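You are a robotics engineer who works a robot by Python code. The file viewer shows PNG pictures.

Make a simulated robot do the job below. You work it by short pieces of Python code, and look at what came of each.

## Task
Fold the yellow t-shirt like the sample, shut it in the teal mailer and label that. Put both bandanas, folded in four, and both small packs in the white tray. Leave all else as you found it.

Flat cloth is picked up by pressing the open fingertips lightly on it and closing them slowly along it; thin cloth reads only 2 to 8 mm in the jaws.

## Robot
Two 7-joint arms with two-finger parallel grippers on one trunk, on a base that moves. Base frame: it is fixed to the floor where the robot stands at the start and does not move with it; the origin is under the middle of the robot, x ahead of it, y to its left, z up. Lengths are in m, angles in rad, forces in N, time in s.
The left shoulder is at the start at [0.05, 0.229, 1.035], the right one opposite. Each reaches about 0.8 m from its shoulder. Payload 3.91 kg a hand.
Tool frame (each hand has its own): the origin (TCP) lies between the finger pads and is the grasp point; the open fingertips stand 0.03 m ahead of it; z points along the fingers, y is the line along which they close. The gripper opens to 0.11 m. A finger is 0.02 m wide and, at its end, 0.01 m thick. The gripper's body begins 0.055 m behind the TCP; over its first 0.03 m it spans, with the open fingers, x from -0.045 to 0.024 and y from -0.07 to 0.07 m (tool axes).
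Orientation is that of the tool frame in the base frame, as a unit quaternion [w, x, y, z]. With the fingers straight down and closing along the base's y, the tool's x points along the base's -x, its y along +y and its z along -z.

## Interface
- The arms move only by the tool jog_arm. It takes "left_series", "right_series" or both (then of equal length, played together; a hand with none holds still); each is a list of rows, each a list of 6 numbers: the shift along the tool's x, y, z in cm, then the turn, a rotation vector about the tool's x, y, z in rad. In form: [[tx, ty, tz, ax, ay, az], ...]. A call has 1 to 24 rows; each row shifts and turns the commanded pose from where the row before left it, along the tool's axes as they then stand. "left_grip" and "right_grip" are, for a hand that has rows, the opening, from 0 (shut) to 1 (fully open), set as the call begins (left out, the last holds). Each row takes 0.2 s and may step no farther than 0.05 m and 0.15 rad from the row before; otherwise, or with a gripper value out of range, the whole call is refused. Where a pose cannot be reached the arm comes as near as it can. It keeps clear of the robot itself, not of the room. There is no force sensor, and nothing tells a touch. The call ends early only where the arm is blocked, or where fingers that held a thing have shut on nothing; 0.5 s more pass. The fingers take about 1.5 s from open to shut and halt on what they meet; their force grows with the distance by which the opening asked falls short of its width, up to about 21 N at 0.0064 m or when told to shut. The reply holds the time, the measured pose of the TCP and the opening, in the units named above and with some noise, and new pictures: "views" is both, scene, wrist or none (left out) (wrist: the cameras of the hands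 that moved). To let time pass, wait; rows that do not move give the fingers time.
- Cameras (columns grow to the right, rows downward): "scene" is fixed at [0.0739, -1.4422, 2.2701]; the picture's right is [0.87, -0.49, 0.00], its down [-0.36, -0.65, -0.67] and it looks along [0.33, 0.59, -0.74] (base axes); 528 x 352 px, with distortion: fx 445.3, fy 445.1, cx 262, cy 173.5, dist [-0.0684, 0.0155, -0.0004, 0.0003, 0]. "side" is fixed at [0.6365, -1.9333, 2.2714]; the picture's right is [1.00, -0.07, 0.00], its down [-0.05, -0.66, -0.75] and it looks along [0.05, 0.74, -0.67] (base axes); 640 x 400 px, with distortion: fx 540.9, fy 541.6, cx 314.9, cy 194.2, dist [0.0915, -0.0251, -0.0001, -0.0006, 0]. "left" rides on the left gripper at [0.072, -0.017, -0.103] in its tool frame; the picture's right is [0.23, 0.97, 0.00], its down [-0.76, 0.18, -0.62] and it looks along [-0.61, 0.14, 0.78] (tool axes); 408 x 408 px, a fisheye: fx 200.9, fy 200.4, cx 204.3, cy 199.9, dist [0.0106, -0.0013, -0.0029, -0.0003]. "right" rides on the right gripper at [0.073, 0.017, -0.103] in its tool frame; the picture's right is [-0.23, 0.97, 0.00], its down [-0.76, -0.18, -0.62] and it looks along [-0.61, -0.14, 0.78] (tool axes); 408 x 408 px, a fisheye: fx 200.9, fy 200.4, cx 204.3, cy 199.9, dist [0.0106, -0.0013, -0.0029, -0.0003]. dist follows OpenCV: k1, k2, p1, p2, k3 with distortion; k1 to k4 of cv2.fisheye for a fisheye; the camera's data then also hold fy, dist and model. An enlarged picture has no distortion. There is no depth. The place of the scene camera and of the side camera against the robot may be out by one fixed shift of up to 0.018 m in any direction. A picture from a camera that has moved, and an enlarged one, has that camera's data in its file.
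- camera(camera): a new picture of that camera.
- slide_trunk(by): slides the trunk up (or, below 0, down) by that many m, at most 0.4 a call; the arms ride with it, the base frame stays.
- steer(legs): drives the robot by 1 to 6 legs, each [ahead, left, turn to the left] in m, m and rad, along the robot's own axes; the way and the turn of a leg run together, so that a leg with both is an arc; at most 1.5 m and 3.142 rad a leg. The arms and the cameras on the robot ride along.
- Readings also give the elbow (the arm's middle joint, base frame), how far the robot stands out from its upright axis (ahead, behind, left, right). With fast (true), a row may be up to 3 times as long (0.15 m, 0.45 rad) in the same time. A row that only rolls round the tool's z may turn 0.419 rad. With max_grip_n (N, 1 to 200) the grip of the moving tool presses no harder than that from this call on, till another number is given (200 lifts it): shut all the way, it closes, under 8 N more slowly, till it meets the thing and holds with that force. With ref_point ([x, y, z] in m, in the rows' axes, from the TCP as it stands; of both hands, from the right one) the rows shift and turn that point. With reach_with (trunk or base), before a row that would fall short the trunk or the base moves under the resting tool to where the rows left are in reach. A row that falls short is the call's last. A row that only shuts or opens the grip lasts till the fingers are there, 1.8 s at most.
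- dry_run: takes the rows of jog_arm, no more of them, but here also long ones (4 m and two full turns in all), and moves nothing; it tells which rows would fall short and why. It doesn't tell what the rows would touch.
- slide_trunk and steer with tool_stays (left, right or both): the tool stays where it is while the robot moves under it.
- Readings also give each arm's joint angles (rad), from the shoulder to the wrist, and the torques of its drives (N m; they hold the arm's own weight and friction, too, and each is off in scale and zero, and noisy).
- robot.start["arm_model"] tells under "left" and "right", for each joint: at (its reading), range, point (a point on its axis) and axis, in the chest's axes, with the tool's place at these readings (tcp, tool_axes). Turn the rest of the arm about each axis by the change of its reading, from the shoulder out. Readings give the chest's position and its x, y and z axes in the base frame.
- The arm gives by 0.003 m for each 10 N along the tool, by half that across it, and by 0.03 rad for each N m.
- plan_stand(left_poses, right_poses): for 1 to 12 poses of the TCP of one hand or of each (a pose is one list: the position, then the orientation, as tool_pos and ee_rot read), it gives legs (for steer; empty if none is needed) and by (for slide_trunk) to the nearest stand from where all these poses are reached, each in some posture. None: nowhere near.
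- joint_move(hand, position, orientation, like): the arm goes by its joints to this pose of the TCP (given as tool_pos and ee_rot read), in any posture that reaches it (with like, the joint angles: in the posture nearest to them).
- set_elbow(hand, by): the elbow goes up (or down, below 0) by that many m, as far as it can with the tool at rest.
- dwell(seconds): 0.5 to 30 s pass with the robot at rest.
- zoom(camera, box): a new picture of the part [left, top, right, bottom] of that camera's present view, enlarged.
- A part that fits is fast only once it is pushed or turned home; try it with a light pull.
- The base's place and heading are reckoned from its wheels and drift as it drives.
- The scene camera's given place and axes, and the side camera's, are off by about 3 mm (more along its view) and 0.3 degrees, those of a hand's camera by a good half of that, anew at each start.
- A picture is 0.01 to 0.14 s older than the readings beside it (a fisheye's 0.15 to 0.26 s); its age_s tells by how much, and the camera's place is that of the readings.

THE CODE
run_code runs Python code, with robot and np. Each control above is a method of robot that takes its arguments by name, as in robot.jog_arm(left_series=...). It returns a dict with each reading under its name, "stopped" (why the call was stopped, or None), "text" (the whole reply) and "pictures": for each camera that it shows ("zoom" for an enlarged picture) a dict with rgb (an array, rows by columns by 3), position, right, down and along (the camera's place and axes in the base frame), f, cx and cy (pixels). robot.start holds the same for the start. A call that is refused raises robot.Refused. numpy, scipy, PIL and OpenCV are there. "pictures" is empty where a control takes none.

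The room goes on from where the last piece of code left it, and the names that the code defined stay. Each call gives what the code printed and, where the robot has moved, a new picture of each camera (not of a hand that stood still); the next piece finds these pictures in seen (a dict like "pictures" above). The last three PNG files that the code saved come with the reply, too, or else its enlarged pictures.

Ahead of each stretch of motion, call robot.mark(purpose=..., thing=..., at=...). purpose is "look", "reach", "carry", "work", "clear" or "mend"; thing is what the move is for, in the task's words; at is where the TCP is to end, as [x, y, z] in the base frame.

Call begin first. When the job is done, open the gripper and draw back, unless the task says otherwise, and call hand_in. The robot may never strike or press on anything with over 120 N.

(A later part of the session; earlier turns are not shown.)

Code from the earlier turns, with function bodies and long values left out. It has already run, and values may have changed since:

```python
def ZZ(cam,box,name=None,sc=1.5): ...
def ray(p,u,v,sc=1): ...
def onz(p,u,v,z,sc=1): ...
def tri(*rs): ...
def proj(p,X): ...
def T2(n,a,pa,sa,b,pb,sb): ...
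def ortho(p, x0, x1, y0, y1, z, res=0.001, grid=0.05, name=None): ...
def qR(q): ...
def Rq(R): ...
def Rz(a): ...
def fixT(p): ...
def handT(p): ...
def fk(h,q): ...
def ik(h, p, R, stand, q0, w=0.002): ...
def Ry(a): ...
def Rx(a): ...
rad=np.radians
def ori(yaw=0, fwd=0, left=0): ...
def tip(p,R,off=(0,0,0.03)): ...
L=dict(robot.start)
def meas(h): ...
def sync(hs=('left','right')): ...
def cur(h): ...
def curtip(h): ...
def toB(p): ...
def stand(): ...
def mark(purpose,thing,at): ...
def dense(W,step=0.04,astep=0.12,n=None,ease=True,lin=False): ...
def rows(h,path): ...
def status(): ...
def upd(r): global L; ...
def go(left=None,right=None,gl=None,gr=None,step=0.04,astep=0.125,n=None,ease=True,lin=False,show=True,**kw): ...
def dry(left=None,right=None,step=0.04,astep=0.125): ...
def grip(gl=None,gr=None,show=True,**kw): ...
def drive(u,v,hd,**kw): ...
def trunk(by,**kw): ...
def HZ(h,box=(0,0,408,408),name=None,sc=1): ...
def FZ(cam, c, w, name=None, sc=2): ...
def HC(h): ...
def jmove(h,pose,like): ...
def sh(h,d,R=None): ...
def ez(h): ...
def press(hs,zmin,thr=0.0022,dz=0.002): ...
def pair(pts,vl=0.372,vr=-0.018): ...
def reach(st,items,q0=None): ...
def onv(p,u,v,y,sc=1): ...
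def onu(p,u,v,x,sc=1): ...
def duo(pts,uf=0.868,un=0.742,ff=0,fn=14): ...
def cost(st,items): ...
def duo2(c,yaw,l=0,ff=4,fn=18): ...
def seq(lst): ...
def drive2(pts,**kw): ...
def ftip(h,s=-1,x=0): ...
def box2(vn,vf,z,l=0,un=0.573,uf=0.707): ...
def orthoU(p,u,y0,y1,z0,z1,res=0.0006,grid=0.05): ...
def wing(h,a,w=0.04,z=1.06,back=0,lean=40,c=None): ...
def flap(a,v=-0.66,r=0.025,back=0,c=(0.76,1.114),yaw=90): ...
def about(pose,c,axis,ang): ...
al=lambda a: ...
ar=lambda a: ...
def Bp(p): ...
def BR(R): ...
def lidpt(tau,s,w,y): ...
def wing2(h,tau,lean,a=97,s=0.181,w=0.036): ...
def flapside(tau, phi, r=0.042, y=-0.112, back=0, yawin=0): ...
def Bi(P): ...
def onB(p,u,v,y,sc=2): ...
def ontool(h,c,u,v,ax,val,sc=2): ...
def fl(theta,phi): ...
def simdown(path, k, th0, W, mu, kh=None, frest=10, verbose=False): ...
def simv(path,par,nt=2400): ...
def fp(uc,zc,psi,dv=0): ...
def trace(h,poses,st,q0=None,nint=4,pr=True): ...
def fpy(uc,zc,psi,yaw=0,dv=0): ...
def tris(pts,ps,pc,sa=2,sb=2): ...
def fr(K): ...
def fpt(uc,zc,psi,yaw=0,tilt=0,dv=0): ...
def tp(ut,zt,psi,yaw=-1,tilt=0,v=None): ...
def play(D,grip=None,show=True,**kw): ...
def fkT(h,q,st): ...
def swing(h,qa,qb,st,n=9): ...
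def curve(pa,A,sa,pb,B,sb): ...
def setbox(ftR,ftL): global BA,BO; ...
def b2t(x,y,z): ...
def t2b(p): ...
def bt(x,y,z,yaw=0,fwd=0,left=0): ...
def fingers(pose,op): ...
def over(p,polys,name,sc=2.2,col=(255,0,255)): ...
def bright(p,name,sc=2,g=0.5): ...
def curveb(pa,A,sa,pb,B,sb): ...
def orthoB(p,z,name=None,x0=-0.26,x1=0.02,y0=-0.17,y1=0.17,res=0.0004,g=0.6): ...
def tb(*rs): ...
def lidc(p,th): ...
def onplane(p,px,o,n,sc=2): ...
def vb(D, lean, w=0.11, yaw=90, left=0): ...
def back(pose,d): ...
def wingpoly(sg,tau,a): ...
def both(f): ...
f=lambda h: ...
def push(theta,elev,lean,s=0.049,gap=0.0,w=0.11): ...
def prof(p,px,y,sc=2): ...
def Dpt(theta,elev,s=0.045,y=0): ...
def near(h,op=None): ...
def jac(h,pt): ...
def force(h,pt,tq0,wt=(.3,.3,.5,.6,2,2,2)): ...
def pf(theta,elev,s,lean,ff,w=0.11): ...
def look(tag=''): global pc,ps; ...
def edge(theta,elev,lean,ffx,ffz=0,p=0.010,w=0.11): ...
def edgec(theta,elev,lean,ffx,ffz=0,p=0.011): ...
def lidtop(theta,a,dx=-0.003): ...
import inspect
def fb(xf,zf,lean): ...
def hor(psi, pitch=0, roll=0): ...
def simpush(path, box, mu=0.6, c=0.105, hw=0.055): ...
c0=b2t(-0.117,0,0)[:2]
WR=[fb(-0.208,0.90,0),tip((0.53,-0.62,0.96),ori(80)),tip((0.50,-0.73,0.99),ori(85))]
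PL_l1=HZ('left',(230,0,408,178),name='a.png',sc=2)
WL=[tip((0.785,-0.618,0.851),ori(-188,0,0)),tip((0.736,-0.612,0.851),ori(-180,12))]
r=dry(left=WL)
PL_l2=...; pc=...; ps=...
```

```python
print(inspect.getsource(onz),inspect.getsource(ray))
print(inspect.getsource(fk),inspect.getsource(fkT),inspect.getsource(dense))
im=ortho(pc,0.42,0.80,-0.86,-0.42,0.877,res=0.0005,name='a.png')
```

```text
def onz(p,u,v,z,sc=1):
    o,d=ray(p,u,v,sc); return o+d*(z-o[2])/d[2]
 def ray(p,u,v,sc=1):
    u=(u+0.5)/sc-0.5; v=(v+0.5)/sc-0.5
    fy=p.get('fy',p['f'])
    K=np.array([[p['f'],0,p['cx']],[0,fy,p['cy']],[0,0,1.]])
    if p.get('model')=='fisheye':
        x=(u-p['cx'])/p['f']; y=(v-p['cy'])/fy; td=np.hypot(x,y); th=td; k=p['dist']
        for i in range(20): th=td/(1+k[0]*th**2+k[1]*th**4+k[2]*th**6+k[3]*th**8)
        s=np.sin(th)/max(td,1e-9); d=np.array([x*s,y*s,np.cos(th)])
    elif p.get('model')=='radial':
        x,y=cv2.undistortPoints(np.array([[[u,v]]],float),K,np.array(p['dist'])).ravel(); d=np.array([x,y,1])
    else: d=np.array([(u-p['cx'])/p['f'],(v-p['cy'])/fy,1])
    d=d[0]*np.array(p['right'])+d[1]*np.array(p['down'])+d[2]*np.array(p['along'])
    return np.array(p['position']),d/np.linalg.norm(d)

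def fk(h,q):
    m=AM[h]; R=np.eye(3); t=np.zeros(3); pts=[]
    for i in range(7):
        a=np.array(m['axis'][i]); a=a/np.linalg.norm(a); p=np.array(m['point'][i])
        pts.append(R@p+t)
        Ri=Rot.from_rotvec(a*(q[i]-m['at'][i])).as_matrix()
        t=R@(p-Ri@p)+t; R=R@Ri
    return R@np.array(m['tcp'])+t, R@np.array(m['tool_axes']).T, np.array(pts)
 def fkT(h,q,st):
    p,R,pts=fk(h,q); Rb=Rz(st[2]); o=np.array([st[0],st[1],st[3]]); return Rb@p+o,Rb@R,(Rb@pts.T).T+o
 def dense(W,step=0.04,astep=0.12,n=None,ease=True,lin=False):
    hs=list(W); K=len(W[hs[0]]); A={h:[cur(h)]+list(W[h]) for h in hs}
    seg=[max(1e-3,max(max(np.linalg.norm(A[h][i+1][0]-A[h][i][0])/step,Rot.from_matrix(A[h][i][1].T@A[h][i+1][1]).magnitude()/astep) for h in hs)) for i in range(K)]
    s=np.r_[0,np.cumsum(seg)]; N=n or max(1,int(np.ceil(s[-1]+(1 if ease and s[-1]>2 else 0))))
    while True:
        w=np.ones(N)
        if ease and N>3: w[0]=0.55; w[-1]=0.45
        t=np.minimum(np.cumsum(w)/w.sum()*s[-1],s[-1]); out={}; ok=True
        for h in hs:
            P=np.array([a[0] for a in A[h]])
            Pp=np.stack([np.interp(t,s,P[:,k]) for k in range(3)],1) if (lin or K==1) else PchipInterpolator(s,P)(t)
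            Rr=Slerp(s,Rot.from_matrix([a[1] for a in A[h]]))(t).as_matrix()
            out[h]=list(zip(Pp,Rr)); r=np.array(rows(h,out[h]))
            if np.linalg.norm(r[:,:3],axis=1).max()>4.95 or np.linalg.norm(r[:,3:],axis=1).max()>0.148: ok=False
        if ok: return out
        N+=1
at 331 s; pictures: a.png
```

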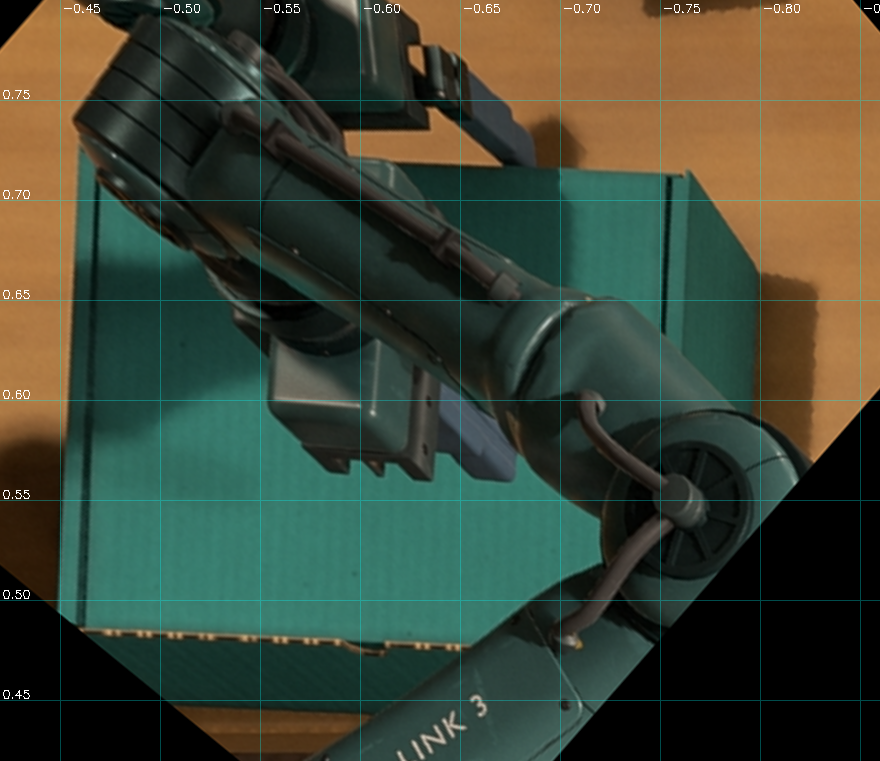

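```python
for k,px in {'trayNR':(1030,68)}.items(): print(k,onz(ps,*px,0.856,2).round(4))
print('tray bottom',onz(ps,1025,166,0.801,2).round(4))
def boxd(p,lo,hi): return np.linalg.norm(np.maximum(0,np.maximum(np.array(lo)-p,p-np.array(hi))),axis=-1)
OBS={'box':((0.475,-0.765,0.8),(0.727,-0.452,0.878)),'tray':((0.895,-0.50,0.8),(1.10,-0.11,0.857)),'shelf':((0.865,-0.85,1.085),(1.12,-0.535,1.11)),'disp':((0.878,-0.79,0.8),(1.01,-0.645,0.872)),'table':((0.47,-0.835,0.76),(1.118,0.441,0.801)),'blue':((0.95,-0.64,0.8),(1.06,-0.56,0.825))}
def parts(h,q,st,op=0.03):
    p,R,pts=fkT(h,q,st); S=[]
    for x in (-0.045,0.024):
        for y in np.linspace(-0.07,0.07,5):
            for z in (-0.055,-0.085,-0.105): S.append((p+R@np.array([x,y,z]),0,'body'))
    for x in (-0.01,0.01):
        for y in (-1,1):
            for z in (0.03,0,-0.03): S.append((p+R@np.array([x,y*(op/2+0.012),z]),0,'fing'))
    S.append((p+R@np.array([0.078,-0.018 if h=='left' else 0.018,-0.112]),0.022,'cam'))
    for z in (-0.12,-0.15): S.append((p+R@np.array([0,0,z]),0.04,'neck'))
    for t in np.linspace(0,1,12): S.append((pts[5]*(1-t)+pts[3]*t,0.045 if t<0.05 or t>0.6 else 0.04,'fore'))
    return S
def clear(h,q,st,op=0.03):
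    S=parts(h,q,st,op); o={}
    for k,(lo,hi) in OBS.items():
        d=[(float(boxd(s[0],lo,hi)-s[1]),s[2]) for s in S]; m=min(d)
        if m[0]<0.05: o[k]=(round(m[0],3),m[1])
    return o
st=np.array(stand()); qs=np.array([1.4,0.28,-2.2,0.82,1.1,0.75,-1.0])
for cz in (1.13,1.10):
  for psi in (-80,-76,-72):
    s=st.copy(); s[3]=cz
    q,e,pts=ik('left',*tip((0.858,-0.72,0.872),hor(psi)),s,qs); print(cz,psi,q.round(2),'%.4f'%e,clear('left',q,s))
    q,e,pts=ik('left',*tip((0.842,-0.675,0.872),hor(psi)),s,qs); print('    pre',q.round(2),'%.4f'%e,clear('left',q,s))
qp,e,_=ik('left',*tip((0.842,-0.672,0.96),hor(-77)),st,qs); print(qp.round(2),e)
q1,e,_=ik('left',*tip((0.77,-0.60,0.92),ori(-180,14)),st,np.array(L['left_joint angles'])); print(q1.round(2),e)
for t in np.linspace(0,1,9):
    q=q1*(1-t)+qp*t; p,R,pts=fkT('left',q,st); print((p+0.03*R[:,2]).round(3),R[:,2].round(2),clear('left',q,st))
```

```text
trayNR [ 0.888  -0.4676  0.856 ]
tray bottom [ 0.8889 -0.469   0.801 ]
1.13 -80 [ 1.29  0.17 -2.22  0.56  1.09  0.86 -0.83] 0.0000 {'box': (0.014, 'fore'), 'tray': (0.032, 'fore'), 'disp': (0.01, 'fing'), 'table': (0.001, 'body'), 'blue': (0.027, 'cam')}
    pre [ 1.35  0.37 -2.19  0.89  1.12  0.83 -1.  ] 0.0000 {'box': (0.019, 'fore'), 'tray': (-0.0, 'cam'), 'disp': (0.026, 'fing'), 'table': (0.001, 'body')}
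1.13 -76 [ 1.3   0.22 -2.15  0.71  1.16  0.76 -0.98] 0.0000 {'box': (0.009, 'fore'), 'tray': (0.041, 'cam'), 'disp': (0.01, 'fing'), 'table': (0.001, 'body'), 'blue': (0.036, 'cam')}
    pre [ 1.34  0.41 -2.13  0.98  1.2   0.74 -1.13] 0.0000 {'box': (0.009, 'fore'), 'tray': (-0.0, 'cam'), 'disp': (0.026, 'fing'), 'table': (0.001, 'body')}
1.13 -72 [ 1.29  0.26 -2.08  0.81  1.25  0.67 -1.14] 0.0000 {'box': (0.001, 'fore'), 'tray': (0.039, 'cam'), 'disp': (0.01, 'fing'), 'table': (0.001, 'body'), 'blue': (0.046, 'cam')}
    pre [ 1.32  0.44 -2.06  1.06  1.3   0.67 -1.28] 0.0000 {'box': (-0.004, 'fore'), 'tray': (0.006, 'cam'), 'disp': (0.026, 'fing'), 'table': (0.001, 'body')}
1.1 -80 [ 1.38  0.23 -2.2   0.72  1.11  0.8  -0.87] 0.0000 {'box': (0.015, 'fore'), 'tray': (0.032, 'fore'), 'disp': (0.01, 'fing'), 'table': (0.001, 'body'), 'blue': (0.027, 'cam')}
    pre [ 1.42  0.42 -2.18  1.    1.13  0.77 -1.01] 0.0000 {'box': (0.02, 'fore'), 'tray': (-0.0, 'cam'), 'disp': (0.026, 'fing'), 'table': (0.001, 'body')}
1.1 -76 [ 1.38  0.28 -2.13  0.84  1.18  0.7  -1.01] 0.0000 {'box': (0.009, 'fore'), 'tray': (0.041, 'cam'), 'disp': (0.01, 'fing'), 'table': (0.001, 'body'), 'blue': (0.036, 'cam')}
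    pre [ 1.4   0.46 -2.12  1.08  1.21  0.69 -1.15] 0.0000 {'box': (0.01, 'fore'), 'tray': (-0.0, 'cam'), 'disp': (0.026, 'fing'), 'table': (0.001, 'body')}
1.1 -72 [ 1.36  0.32 -2.06  0.93  1.28  0.61 -1.18] 0.0000 {'box': (0.001, 'fore'), 'tray': (0.039, 'cam'), 'disp': (0.01, 'fing'), 'table': (0.001, 'body'), 'blue': (0.046, 'cam')}
    pre [ 1.38  0.49 -2.05  1.16  1.32  0.61 -1.31] 0.0000 {'box': (-0.004, 'fore'), 'tray': (0.006, 'cam'), 'disp': (0.026, 'fing'), 'table': (0.001, 'body')}
[ 1.37  0.43 -2.14  1.02  1.18  0.74 -1.11] 1.7252886231932997e-05
[ 1.68  0.26 -1.99  1.3   1.53 -1.19 -1.69] 4.655210927561703e-06
[ 0.77 -0.6   0.92] [ 0.24  0.   -0.97] {'shelf': (0.032, 'cam')}
[ 0.795 -0.629  0.906] [ 0.29 -0.19 -0.94] {'shelf': (0.025, 'cam')}
[ 0.817 -0.653  0.9  ] [ 0.33 -0.37 -0.87] {'shelf': (0.031, 'cam')}
[ 0.837 -0.673  0.901] [ 0.37 -0.53 -0.76] {'box': (0.047, 'body'), 'shelf': (0.045, 'cam'), 'disp': (0.037, 'fing')}
[ 0.851 -0.686  0.907] [ 0.38 -0.67 -0.63] {'disp': (0.026, 'fing')}
[ 0.859 -0.693  0.918] [ 0.38 -0.79 -0.48] {'shelf': (0.05, 'body'), 'disp': (0.027, 'fing')}
[ 0.86  -0.693  0.931] [ 0.35 -0.88 -0.32] {'box': (0.05, 'body'), 'disp': (0.036, 'fing')}
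[ 0.854 -0.686  0.946] [ 0.3  -0.94 -0.16] {'box': (0.048, 'body'), 'disp': (0.05, 'fing')}
[ 0.842 -0.672  0.96 ] [ 0.22 -0.97  0.  ] {'box': (0.043, 'body')}
at 331 s; pictures: none, as the robot has not moved
```

```python
OBS['tray']=((0.88,-0.48,0.8),(1.10,-0.11,0.857))
P1=tip((0.757,-0.585,0.925),ori(-180,12)); P2=tip((0.835,-0.658,0.965),hor(-78,6))
q1,e,_=ik('left',*P1,st,np.array(L['left_joint angles'])); qp,e2,_=ik('left',*P2,st,np.array([1.42,0.43,-2.2,1.02,1.15,0.7,-1.05])); print(q1.round(2),qp.round(2),e,e2)
for t in np.linspace(0,1,9):
    q=q1*(1-t)+qp*t; p,R,pts=fkT('left',q,st); print((p+0.03*R[:,2]).round(3),R[:,2].round(2),clear('left',q,st))
s=st.copy(); s[3]-=0.075
for tp in ((0.842,-0.672,0.877),(0.858,-0.715,0.877)):
    q,e,pts=ik('left',*tip(tp,hor(-78,6)),s,qp); print(q.round(2),'%.4f'%e,clear('left',q,s))
mark('reach','label',(0.85,-0.69,0.877))
go(left=[tip((0.748,-0.605,0.875),ori(-180,12)),P1],gl=0.034)
r=jmove('left',P2,qp); print(r['text'][:300]); status()
```

```text
[ 1.71  0.32 -1.99  1.39  1.55 -1.2  -1.68] [ 1.48  0.49 -2.21  1.15  1.16  0.64 -1.07] 4.5902929684399386e-06 8.35467146985978e-06
[ 0.757 -0.585  0.925] [ 0.21  0.   -0.98] {'box': (0.049, 'fing'), 'shelf': (0.039, 'cam')}
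[ 0.783 -0.611  0.913] [ 0.26 -0.18 -0.95] {'shelf': (0.028, 'cam')}
[ 0.807 -0.633  0.907] [ 0.31 -0.35 -0.88] {'shelf': (0.027, 'cam')}
[ 0.827 -0.651  0.909] [ 0.35 -0.5  -0.79] {'shelf': (0.035, 'cam')}
[ 0.841 -0.664  0.915] [ 0.37 -0.64 -0.67] {'shelf': (0.049, 'cam'), 'disp': (0.039, 'fing')}
[ 0.85  -0.671  0.925] [ 0.37 -0.76 -0.54] {'shelf': (0.046, 'body'), 'disp': (0.038, 'fing')}
[ 0.852 -0.673  0.938] [ 0.34 -0.85 -0.4 ] {'shelf': (0.043, 'body'), 'disp': (0.046, 'fing')}
[ 0.847 -0.669  0.951] [ 0.28 -0.93 -0.25] {'shelf': (0.045, 'body')}
[ 0.835 -0.658  0.965] [ 0.21 -0.97 -0.1 ] {'box': (0.047, 'body'), 'shelf': (0.047, 'body')}
[ 1.44  0.42 -2.21  1.04  1.15  0.67 -1.03] 0.0000 {'box': (0.028, 'fore'), 'tray': (0.018, 'cam'), 'disp': (0.027, 'fing'), 'table': (0.015, 'body')}
[ 1.4   0.25 -2.24  0.79  1.12  0.69 -0.89] 0.0000 {'box': (0.034, 'fore'), 'tray': (0.038, 'fore'), 'disp': (0.011, 'fing'), 'table': (0.015, 'body'), 'blue': (0.045, 'cam')}
L tip [ 0.7566 -0.5856  0.9255] err mm [-0.4 -0.5  0.6] ang 0.006 open 0.0341 q [ 1.72  0.32 -2.    1.4   1.57 -1.2  -1.68] tq [16.19, 0.1, 8.32, -1.66, -0.15, -0.17, -0.06]
R tip [ 0.5004 -0.7302  0.9908] err mm [ 0.3 -0.3  0.8] ang 0.005 open 0.0 q [ 1.76  0.72 -1.75  2.1   1.67 -1.45 -0.52] tq [10.59, -1.45, 4.32, 0.33, -0.04, 0.07, 0.05]
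stand [ 0.2017 -0.4648 -0.3845  1.2006] clock 331.9
clock: 334.7
left_tool_pos: [0.9425, -0.4534, 0.9681]
left_ee_rot: [0.654, 0.727, 0.156, 0.138]
left_opening: 0.0341
left_joint angles: [1.445, 0.529, -2.119, 1.169, 1.065, 0.595, -1.037]
left_joint torques: [18.18, 0.51, 8.49, -0.48, 0.24, 0.83, -0.04]
left_elbow: [0.6781, -0.1159, 1.1559]
right_to
L tip [ 0.8351 -0.6585  0.9649] err mm [0. 0. 0.] ang 0.000 open 0.0341 q [ 1.44  0.53 -2.12  1.17  1.06  0.6  -1.04] tq [18.18, 0.51, 8.49, -0.48, 0.24, 0.83, -0.04]
R tip [ 0.5004 -0.7302  0.9905] err mm [ 0.3 -0.3  0.5] ang 0.005 open 0.0 q [ 1.76  0.72 -1.75  2.1   1.67 -1.45 -0.52] tq [11.06, -1.67, 4.48, 0.41, 0.02, -0.04, 0.04]
stand [ 0.2017 -0.4648 -0.3845  1.201 ] clock 334.7
at 335 s; pictures: scene, left, side
```

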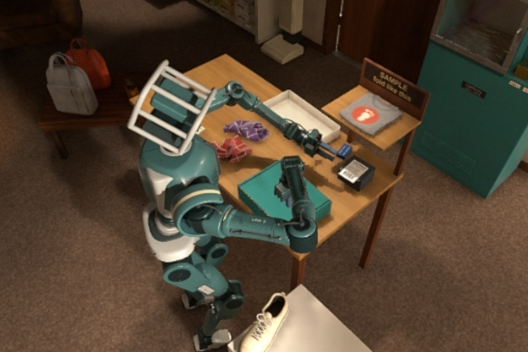

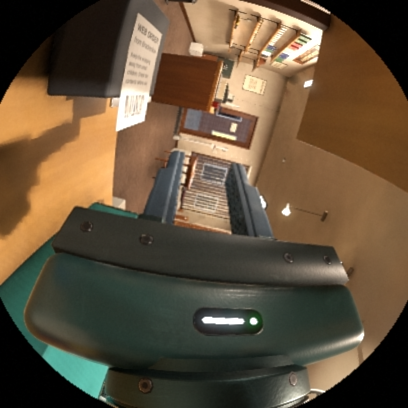

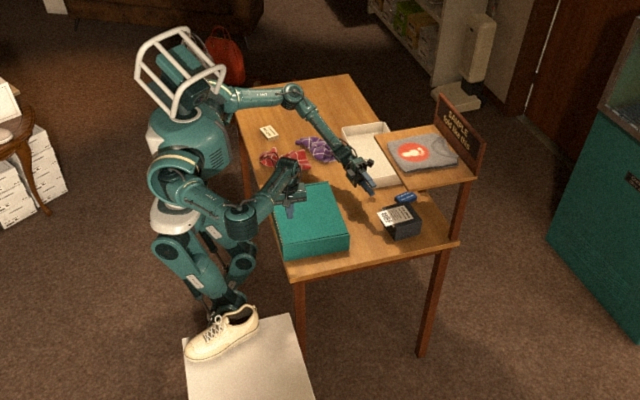

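```python
PL_l3=HZ('left',(70,0,230,160),name='a.png',sc=2)
mark('reach','label',(0.835,-0.635,0.885))
trunk(-0.072); status()
PL_l4=HZ('left',(110,30,290,210),name='b.png',sc=2)
ps=FZ('side',(0.83,-0.60,0.88),0.4,'c.png')
print(clear('left',np.array(L['left_joint angles']),np.array(stand())))
```

```text
L tip [ 0.8351 -0.6584  0.8939] err mm [0. 0. 0.] ang 0.000 open 0.0341 q [ 1.44  0.53 -2.11  1.17  1.06  0.59 -1.03] tq [17.05, 0.07, 8.01, -1.0, 0.23, 1.08, 0.01]
R tip [ 0.5003 -0.7299  0.9196] err mm [0. 0. 0.] ang 0.000 open 0.0 q [ 1.76  0.72 -1.75  2.1   1.67 -1.45 -0.52] tq [10.51, -1.02, 4.24, 0.39, -0.06, 0.06, 0.02]
stand [ 0.2017 -0.4648 -0.3845  1.1297] clock 336.2
{'box': (0.029, 'fore'), 'tray': (0.017, 'cam'), 'disp': (0.033, 'fing'), 'table': (0.032, 'body')}
at 336 s; pictures: scene, right, left, side, a.png, b.png, c.png
```

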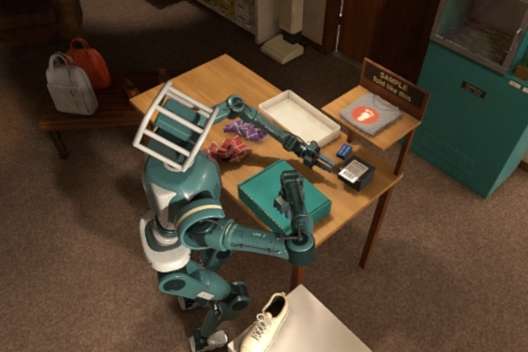

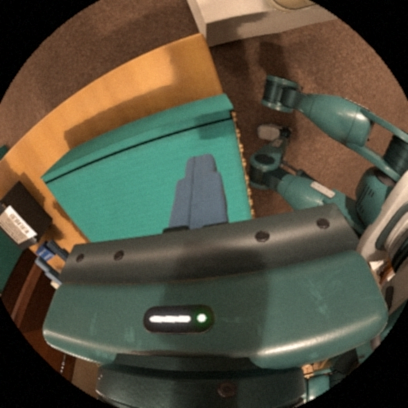

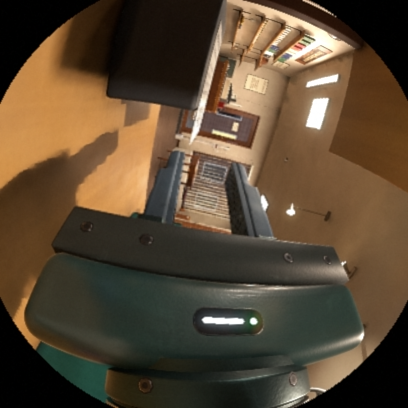

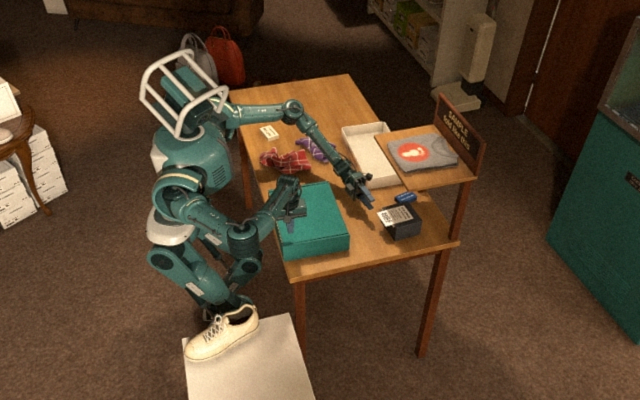

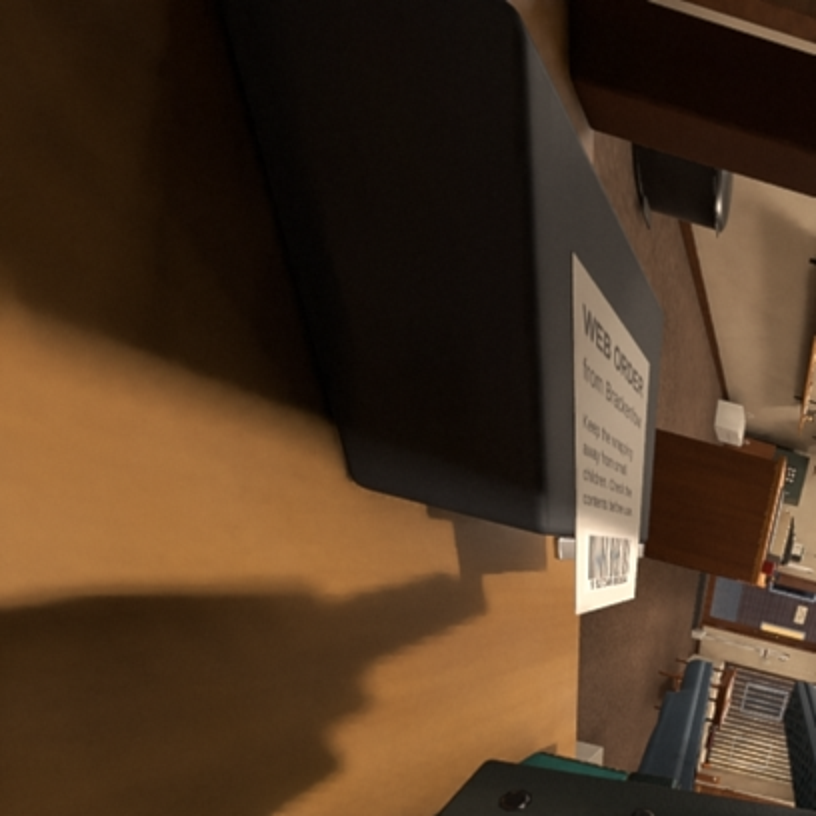

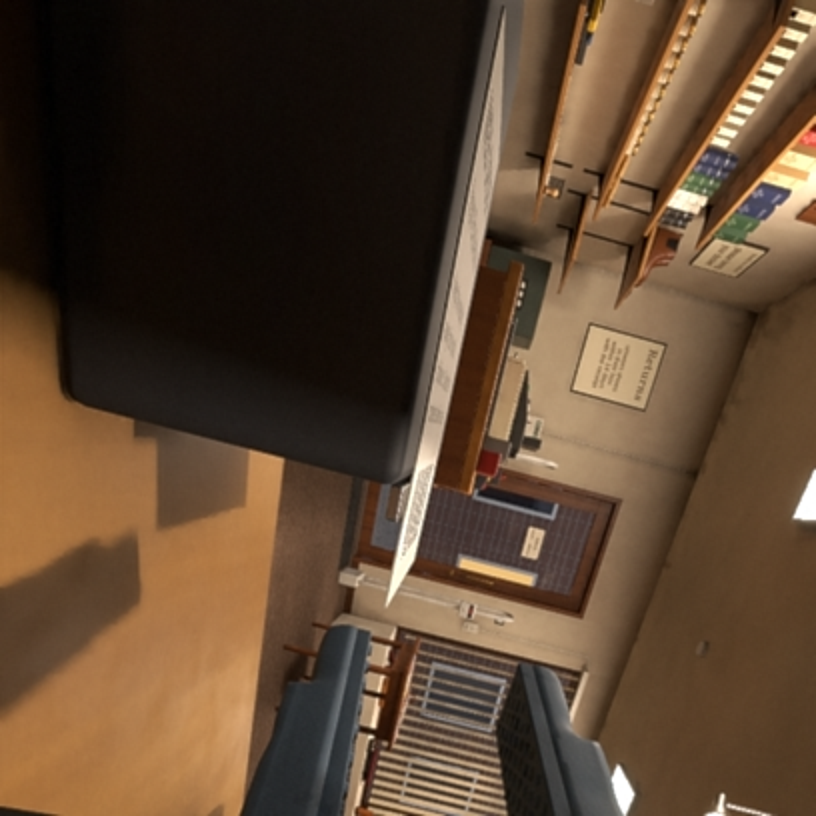

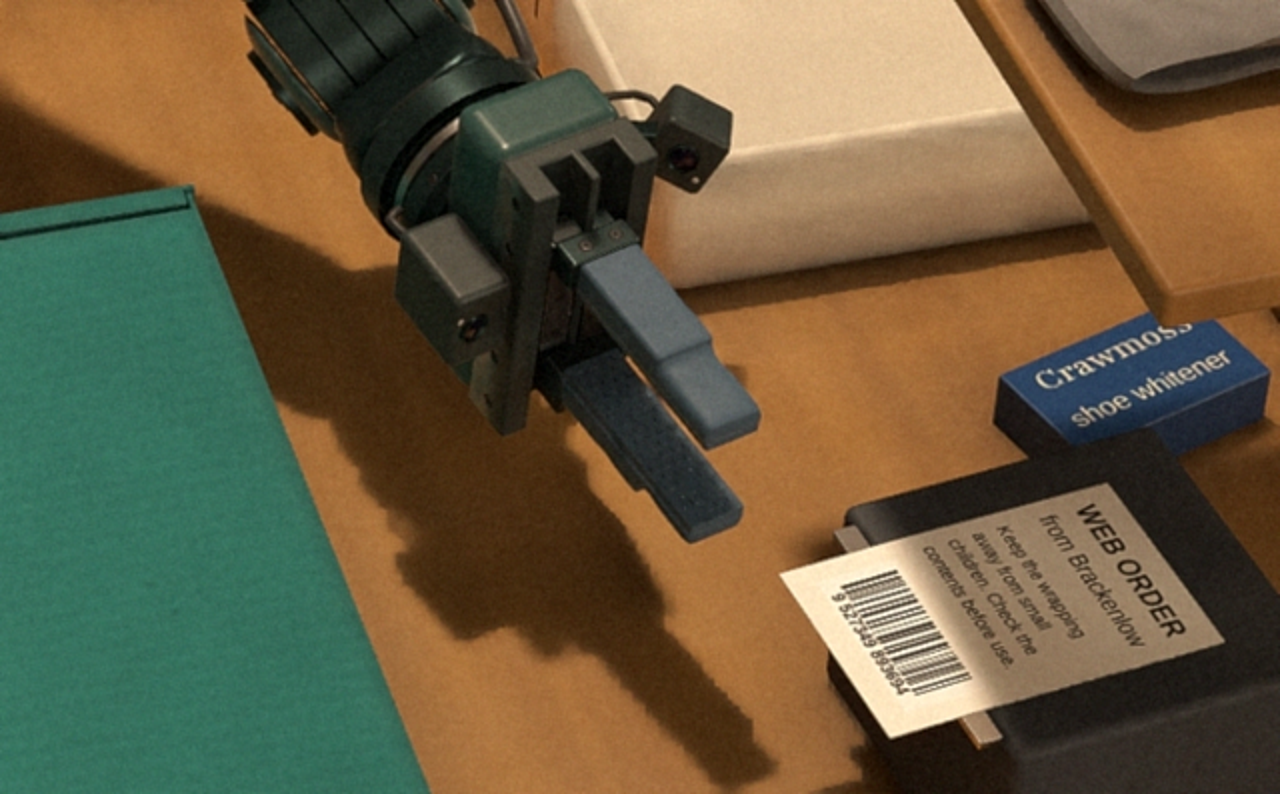

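```python
KL3=tris({'nl':((577,613),(386,606)),'nr':((635,598),(414,563)),'fl':((573,254),(503,8))},PL_l3,PL_l4)
print(PL_l4['position'],PL_l3['position'])
for k,(a,b,c) in {'nl':((577,613),(386,606),(140,763)),'nr':((635,598),(414,563),(364,732)),'fl':((573,254),(503,8),(152,270))}.items():
    print(k,tri(ray(PL_l3,*a,2),ray(PL_l4,*b,2),ray(PL_l1,*c,2)))
print('bar',tri(ray(PL_l3,559,558,2),ray(PL_l4,391,521,2),ray(PL_l1,102,689,2)))
# fingertip against the label in the side picture
p,R=meas('left'); 
for s,px in ((-1,(690,529)),(1,(709,449))):
    c=p+R@np.array([-0.01,s*0.017,0.03]); print(c.round(4),((proj(ps,c)[0]+.5)*2-.5).round(1),px)
print(onz(ps,780,574,0.876,2))
```

```text
nl [ 0.8429 -0.6865  0.8768] 0.0009
nr [ 0.8465 -0.7637  0.8778] 0.0007
fl [ 0.9549 -0.6774  0.8754] 0.0015
[ 0.8782 -0.512   0.8906] [ 0.878  -0.5123  0.9615]
nl (array([ 0.8445, -0.6822,  0.8779]), np.float64(0.0019))
nr (array([ 0.8488, -0.7538,  0.8794]), np.float64(0.0024))
fl (array([ 0.9542, -0.6753,  0.8761]), np.float64(0.0018))
bar (array([ 0.8665, -0.6696,  0.8759]), np.float64(0.0017))
[ 0.8249 -0.6587  0.877 ] [691.6 530.8] (690, 529)
[ 0.8257 -0.6622  0.9109] [705.8 456.7] (709, 449)
[ 0.8443 -0.6834  0.876 ]
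at 336 s; pictures: none, as the robot has not moved
```

```python
W=[tip((0.842,-0.672,0.883),hor(-79,5)),tip((0.8565,-0.716,0.880),hor(-79,4))]
r=dry(left=W)
if 'short' not in r['text']:
    mark('reach','label',W[-1][0])
    go(left=W,step=0.02)
    p=HZ('left',(130,70,290,230),name='a.png',sc=2)
    ps=FZ('side',(0.87,-0.69,0.88),0.25,'b.png'); pc=FZ('scene',(0.87,-0.69,0.88),0.25,'c.png')
```

```text
rows 2 every row is in reach
L tip [ 0.8559 -0.7157  0.8796] err mm [-0.5  0.3 -0.4] ang 0.005 open 0.0341 q [ 1.35  0.27 -2.13  0.77  1.    0.71 -0.86] tq [19.37, 1.05, 7.09, -1.41, 0.45, 0.72, -0.09]
R tip [ 0.5002 -0.7297  0.9186] err mm [-0.1  0.2 -1. ] ang 0.000 open 0.0 q [ 1.76  0.72 -1.75  2.1   1.66 -1.45 -0.52] tq [10.8, -1.24, 4.51, 0.42, 0.03, 0.0, 0.04]
stand [ 0.2017 -0.4648 -0.3845  1.1298] clock 337.7
at 338 s; pictures: scene, left, side, a.png, b.png, c.png
```

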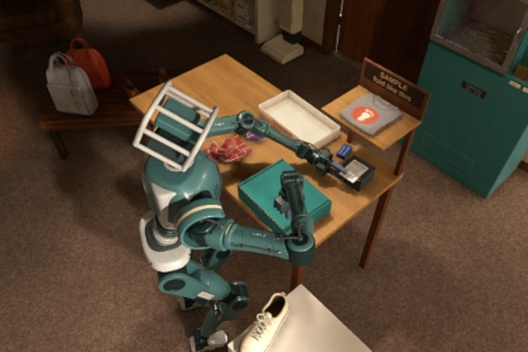

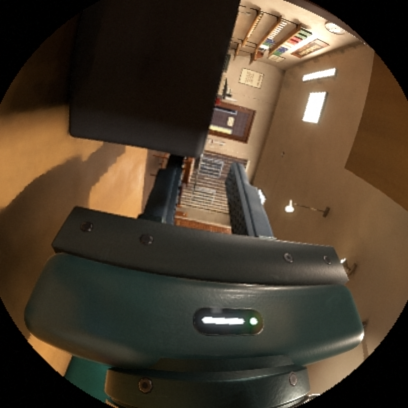

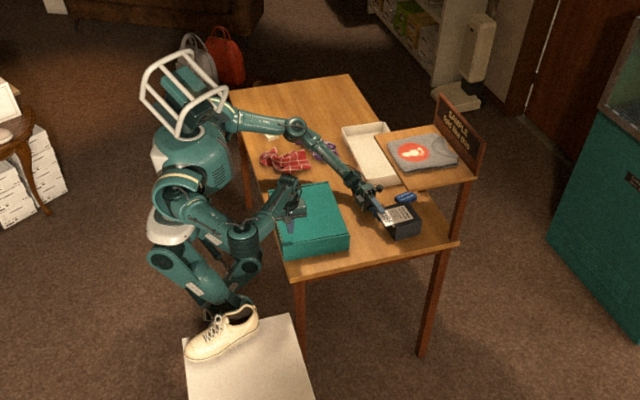

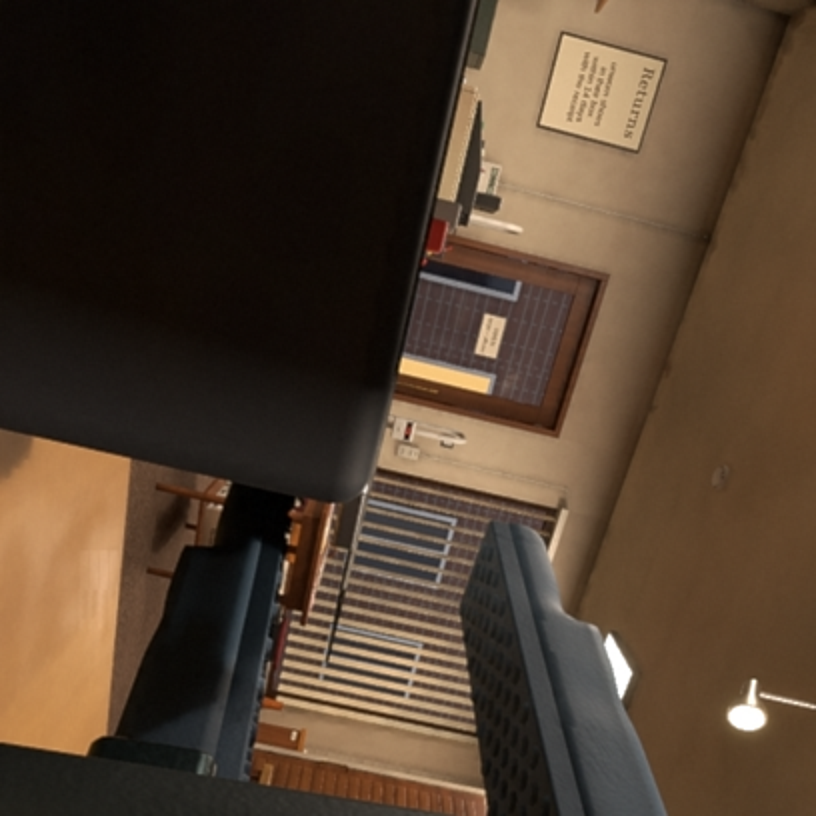

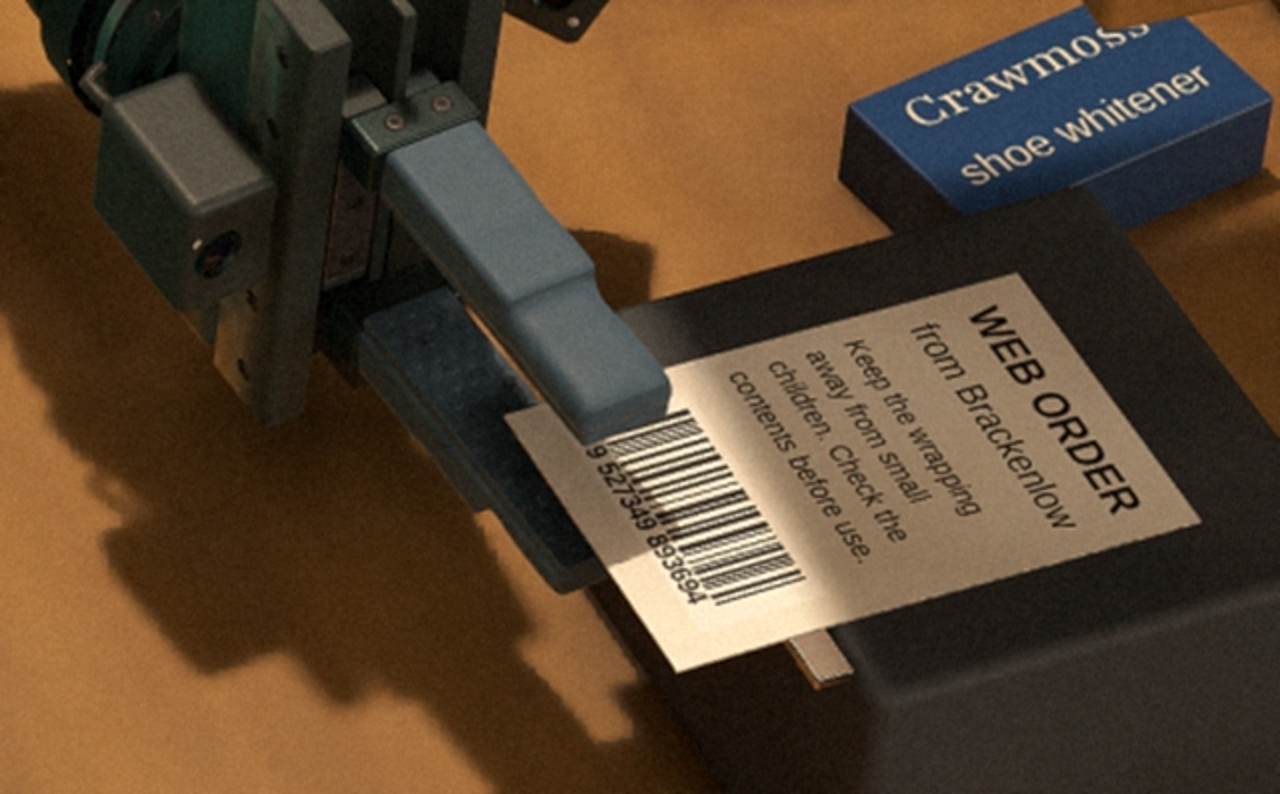

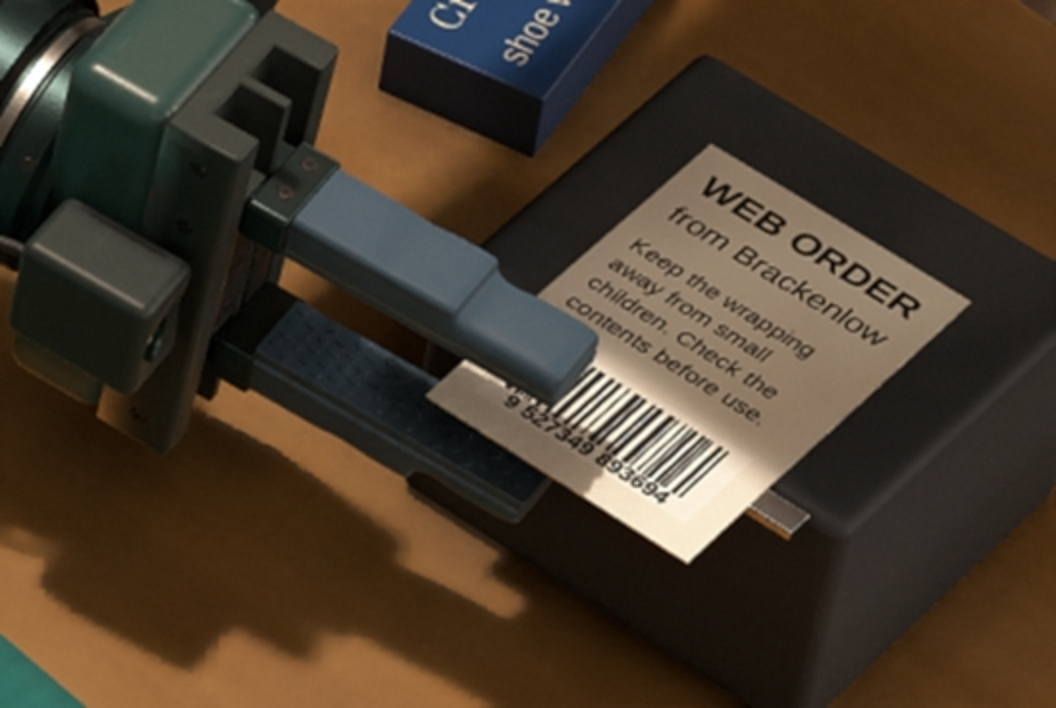

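```python
mark('work','label',(0.83,-0.716,0.885))
go(left=[tip((0.8565,-0.716,0.8785),hor(-79,4))],show=False)
grip(gl=0,max_grip_n=200)
pa=FZ('side',(0.87,-0.69,0.88),0.25,'a.png')
go(left=[tip((0.838,-0.7175,0.885),hor(-79,4))],step=0.005)
ps=FZ('side',(0.87,-0.69,0.88),0.25,'b.png'); p=HZ('left',(110,20,290,200),name='c.png',sc=2)
```

```text
L tip [ 0.8569 -0.7156  0.8783] err mm [ 0.5  0.4 -0.2] ang 0.005 open 0.0006 q [ 1.35  0.26 -2.13  0.75  0.99  0.72 -0.85] tq [18.22, -0.34, 6.92, -1.88, 0.3, 0.87, -0.01]
R tip [ 0.5002 -0.7298  0.9185] err mm [-0.1  0.1 -1.1] ang 0.000 open 0.0 q [ 1.76  0.72 -1.75  2.1   1.66 -1.45 -0.52] tq [11.02, -1.44, 4.51, 0.42, 0.01, -0.01, 0.04]
stand [ 0.2017 -0.4648 -0.3845  1.1298] clock 339.1
L tip [ 0.8379 -0.7178  0.8846] err mm [-0.  -0.3 -0.3] ang 0.006 open 0.0003 q [ 1.36  0.33 -2.08  0.92  1.02  0.63 -0.96] tq [18.55, 0.92, 7.88, -1.12, 0.34, 0.86, 0.01]
R tip [ 0.5002 -0.7298  0.9185] err mm [-0.1  0.1 -1.1] ang 0.000 open 0.0 q [ 1.76  0.72 -1.75  2.1   1.66 -1.45 -0.52] tq [11.01, -1.45, 4.51, 0.42, 0.0, -0.04, 0.03]
stand [ 0.2017 -0.4648 -0.3845  1.1298] clock 340.3
at 340 s; pictures: scene, left, side, a.png, b.png, c.png
```

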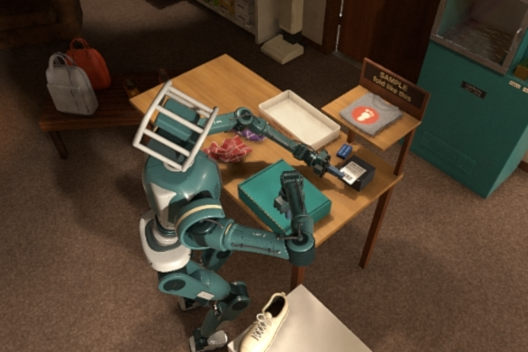

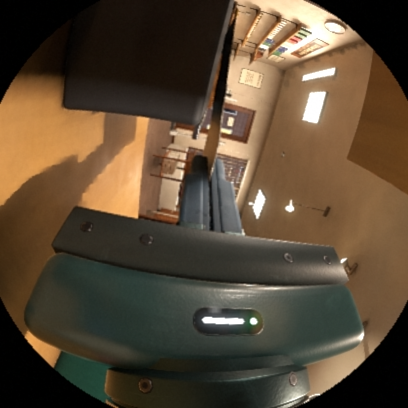

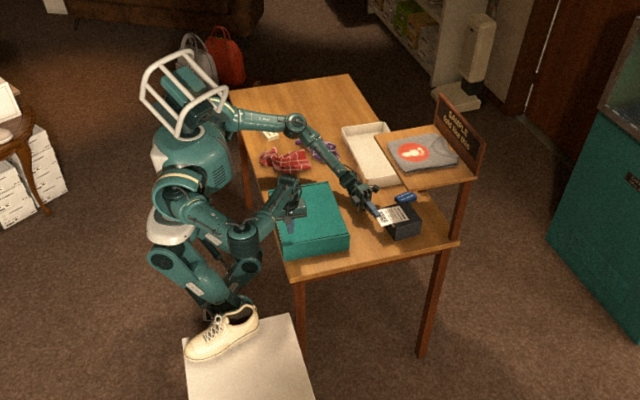

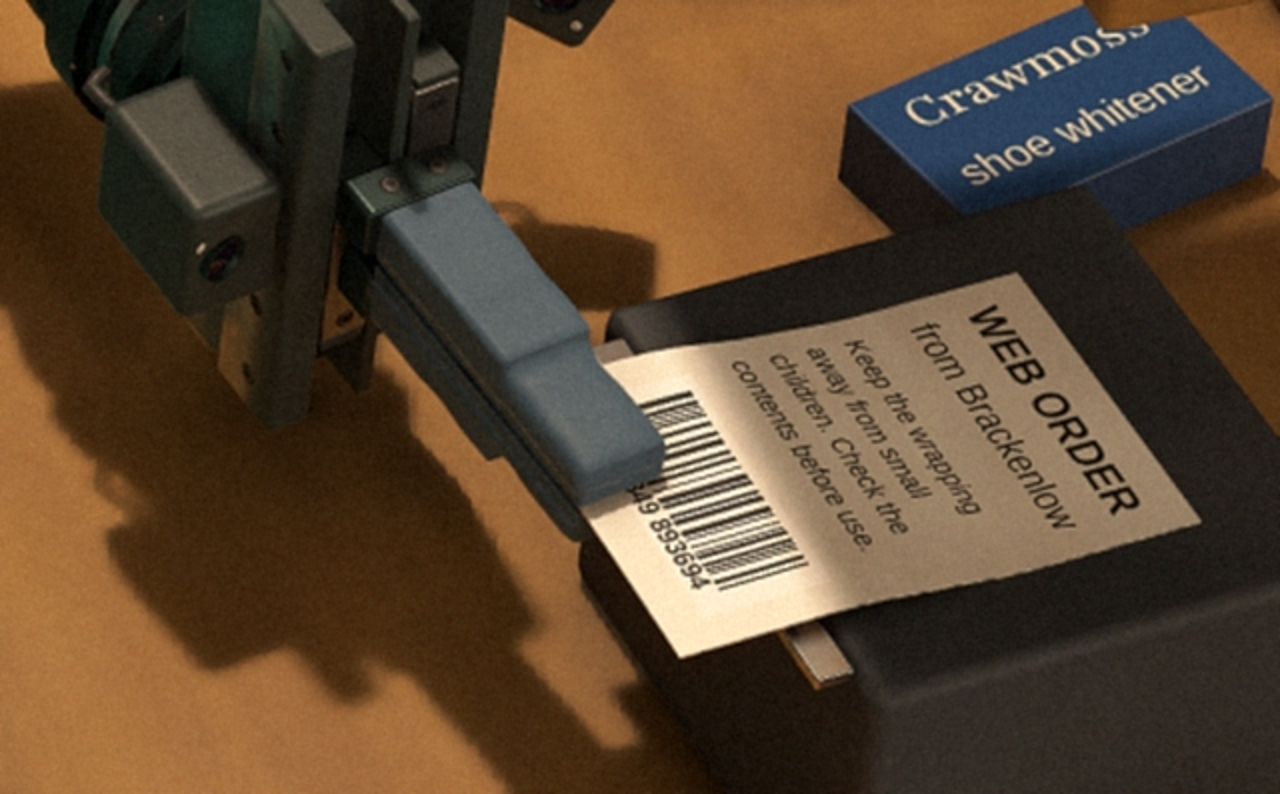

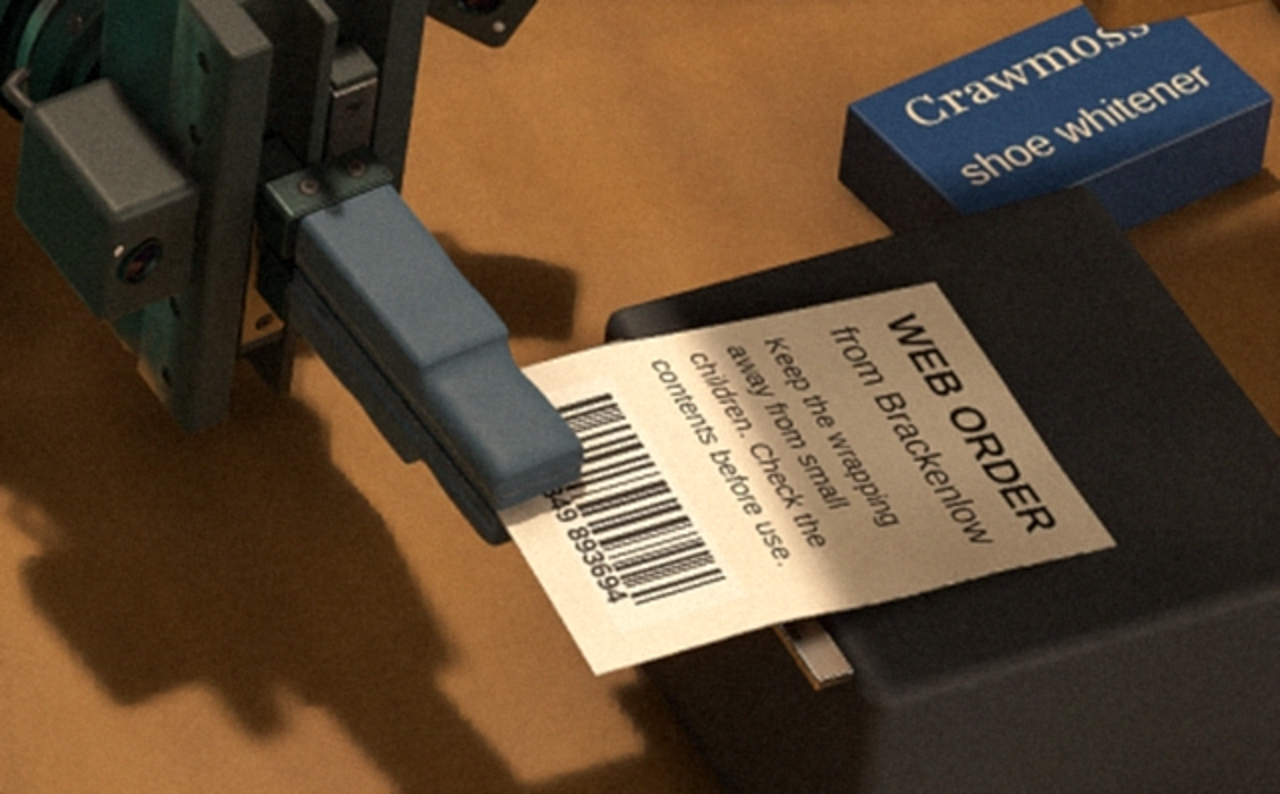

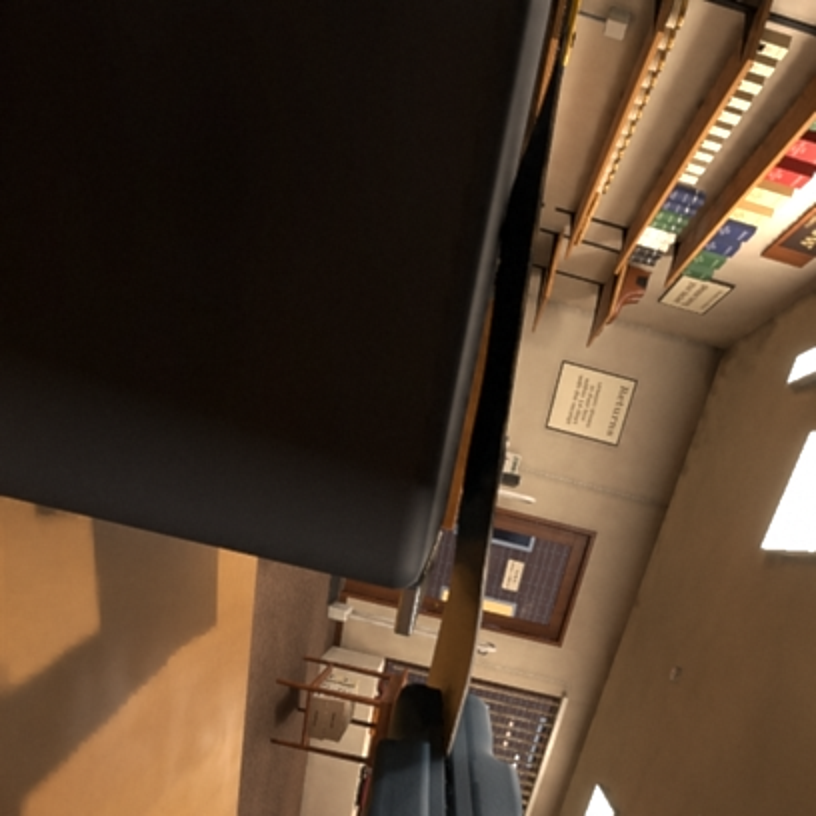

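```python
W=[tip((0.825,-0.712,0.915),hor(-79,5)),tip((0.785,-0.67,0.96),hor(-80,7)),tip((0.68,-0.57,0.965),hor(-83,9)),tip((0.58,-0.539,0.95),hor(-86,10)),tip((0.556,-0.538,0.925),hor(-86.4,10))]
st=np.array(stand()); trace('left',W,st)
q=np.array(L['left_joint angles'])
for w in W:
    q,e,_=ik('left',*w,st,q); print(clear('left',q,st,0))
r=dry(left=W)
if 'short' not in r['text']:
    mark('carry','label',tip((0.556,-0.538,0.89),hor(-86.4,10))[0])
    go(left=W,step=0.03)
    ps=FZ('side',(0.61,-0.56,0.89),0.3,'a.png'); pc=FZ('scene',(0.61,-0.56,0.89),0.3,'b.png'); p=HZ('left',(110,0,310,200),name='c.png',sc=2)
```

```text
[ 0.825 -0.712  0.915] [ 1.44  0.42 -2.04  1.11  1.05  0.52 -1.02] 0.0000 elb [ 0.64 -0.28  1.08]
    [ 0.785 -0.67   0.96 ] [ 1.55  0.65 -2.    1.5   1.09  0.36 -1.13] 0.0000 elb [ 0.64 -0.21  1.11]
    [ 0.68  -0.57   0.965] [ 1.54  1.08 -1.99  2.03  1.08  0.24 -1.32] 0.0000 elb [ 0.58 -0.09  1.12]
    [ 0.58  -0.539  0.95 ] [ 1.22  1.27 -1.78  2.34  1.35  0.14 -1.82] 0.0001 elb [ 0.54 -0.04  1.09]
    [ 0.556 -0.538  0.925] [ 1.09  1.25 -1.77  2.35  1.51  0.19 -2.08] 0.0000 elb [ 0.54 -0.04  1.07]
{'box': (0.027, 'body')}
{'box': (0.023, 'body')}
{'box': (0.031, 'body')}
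{'box': (0.019, 'body')}
{'box': (0.007, 'body')}
rows 11 every row is in reach
L tip [ 0.5558 -0.5379  0.9232] err mm [-0.3  0.1 -1.9] ang 0.007 open 0.0003 q [ 1.17  1.25 -1.87  2.35  1.51  0.23 -2.09] tq [7.33, 3.22, 6.83, 4.42, -0.17, 0.95, 0.12]
R tip [ 0.5003 -0.7299  0.9185] err mm [ 0.   0.  -1.1] ang 0.000 open 0.0 q [ 1.76  0.72 -1.75  2.1   1.66 -1.45 -0.52] tq [10.66, -1.52, 4.46, 0.45, 0.01, -0.02, 0.03]
stand [ 0.2017 -0.4648 -0.3845  1.1294] clock 343.7
at 344 s; pictures: scene, left, side, a.png, b.png, c.png
```

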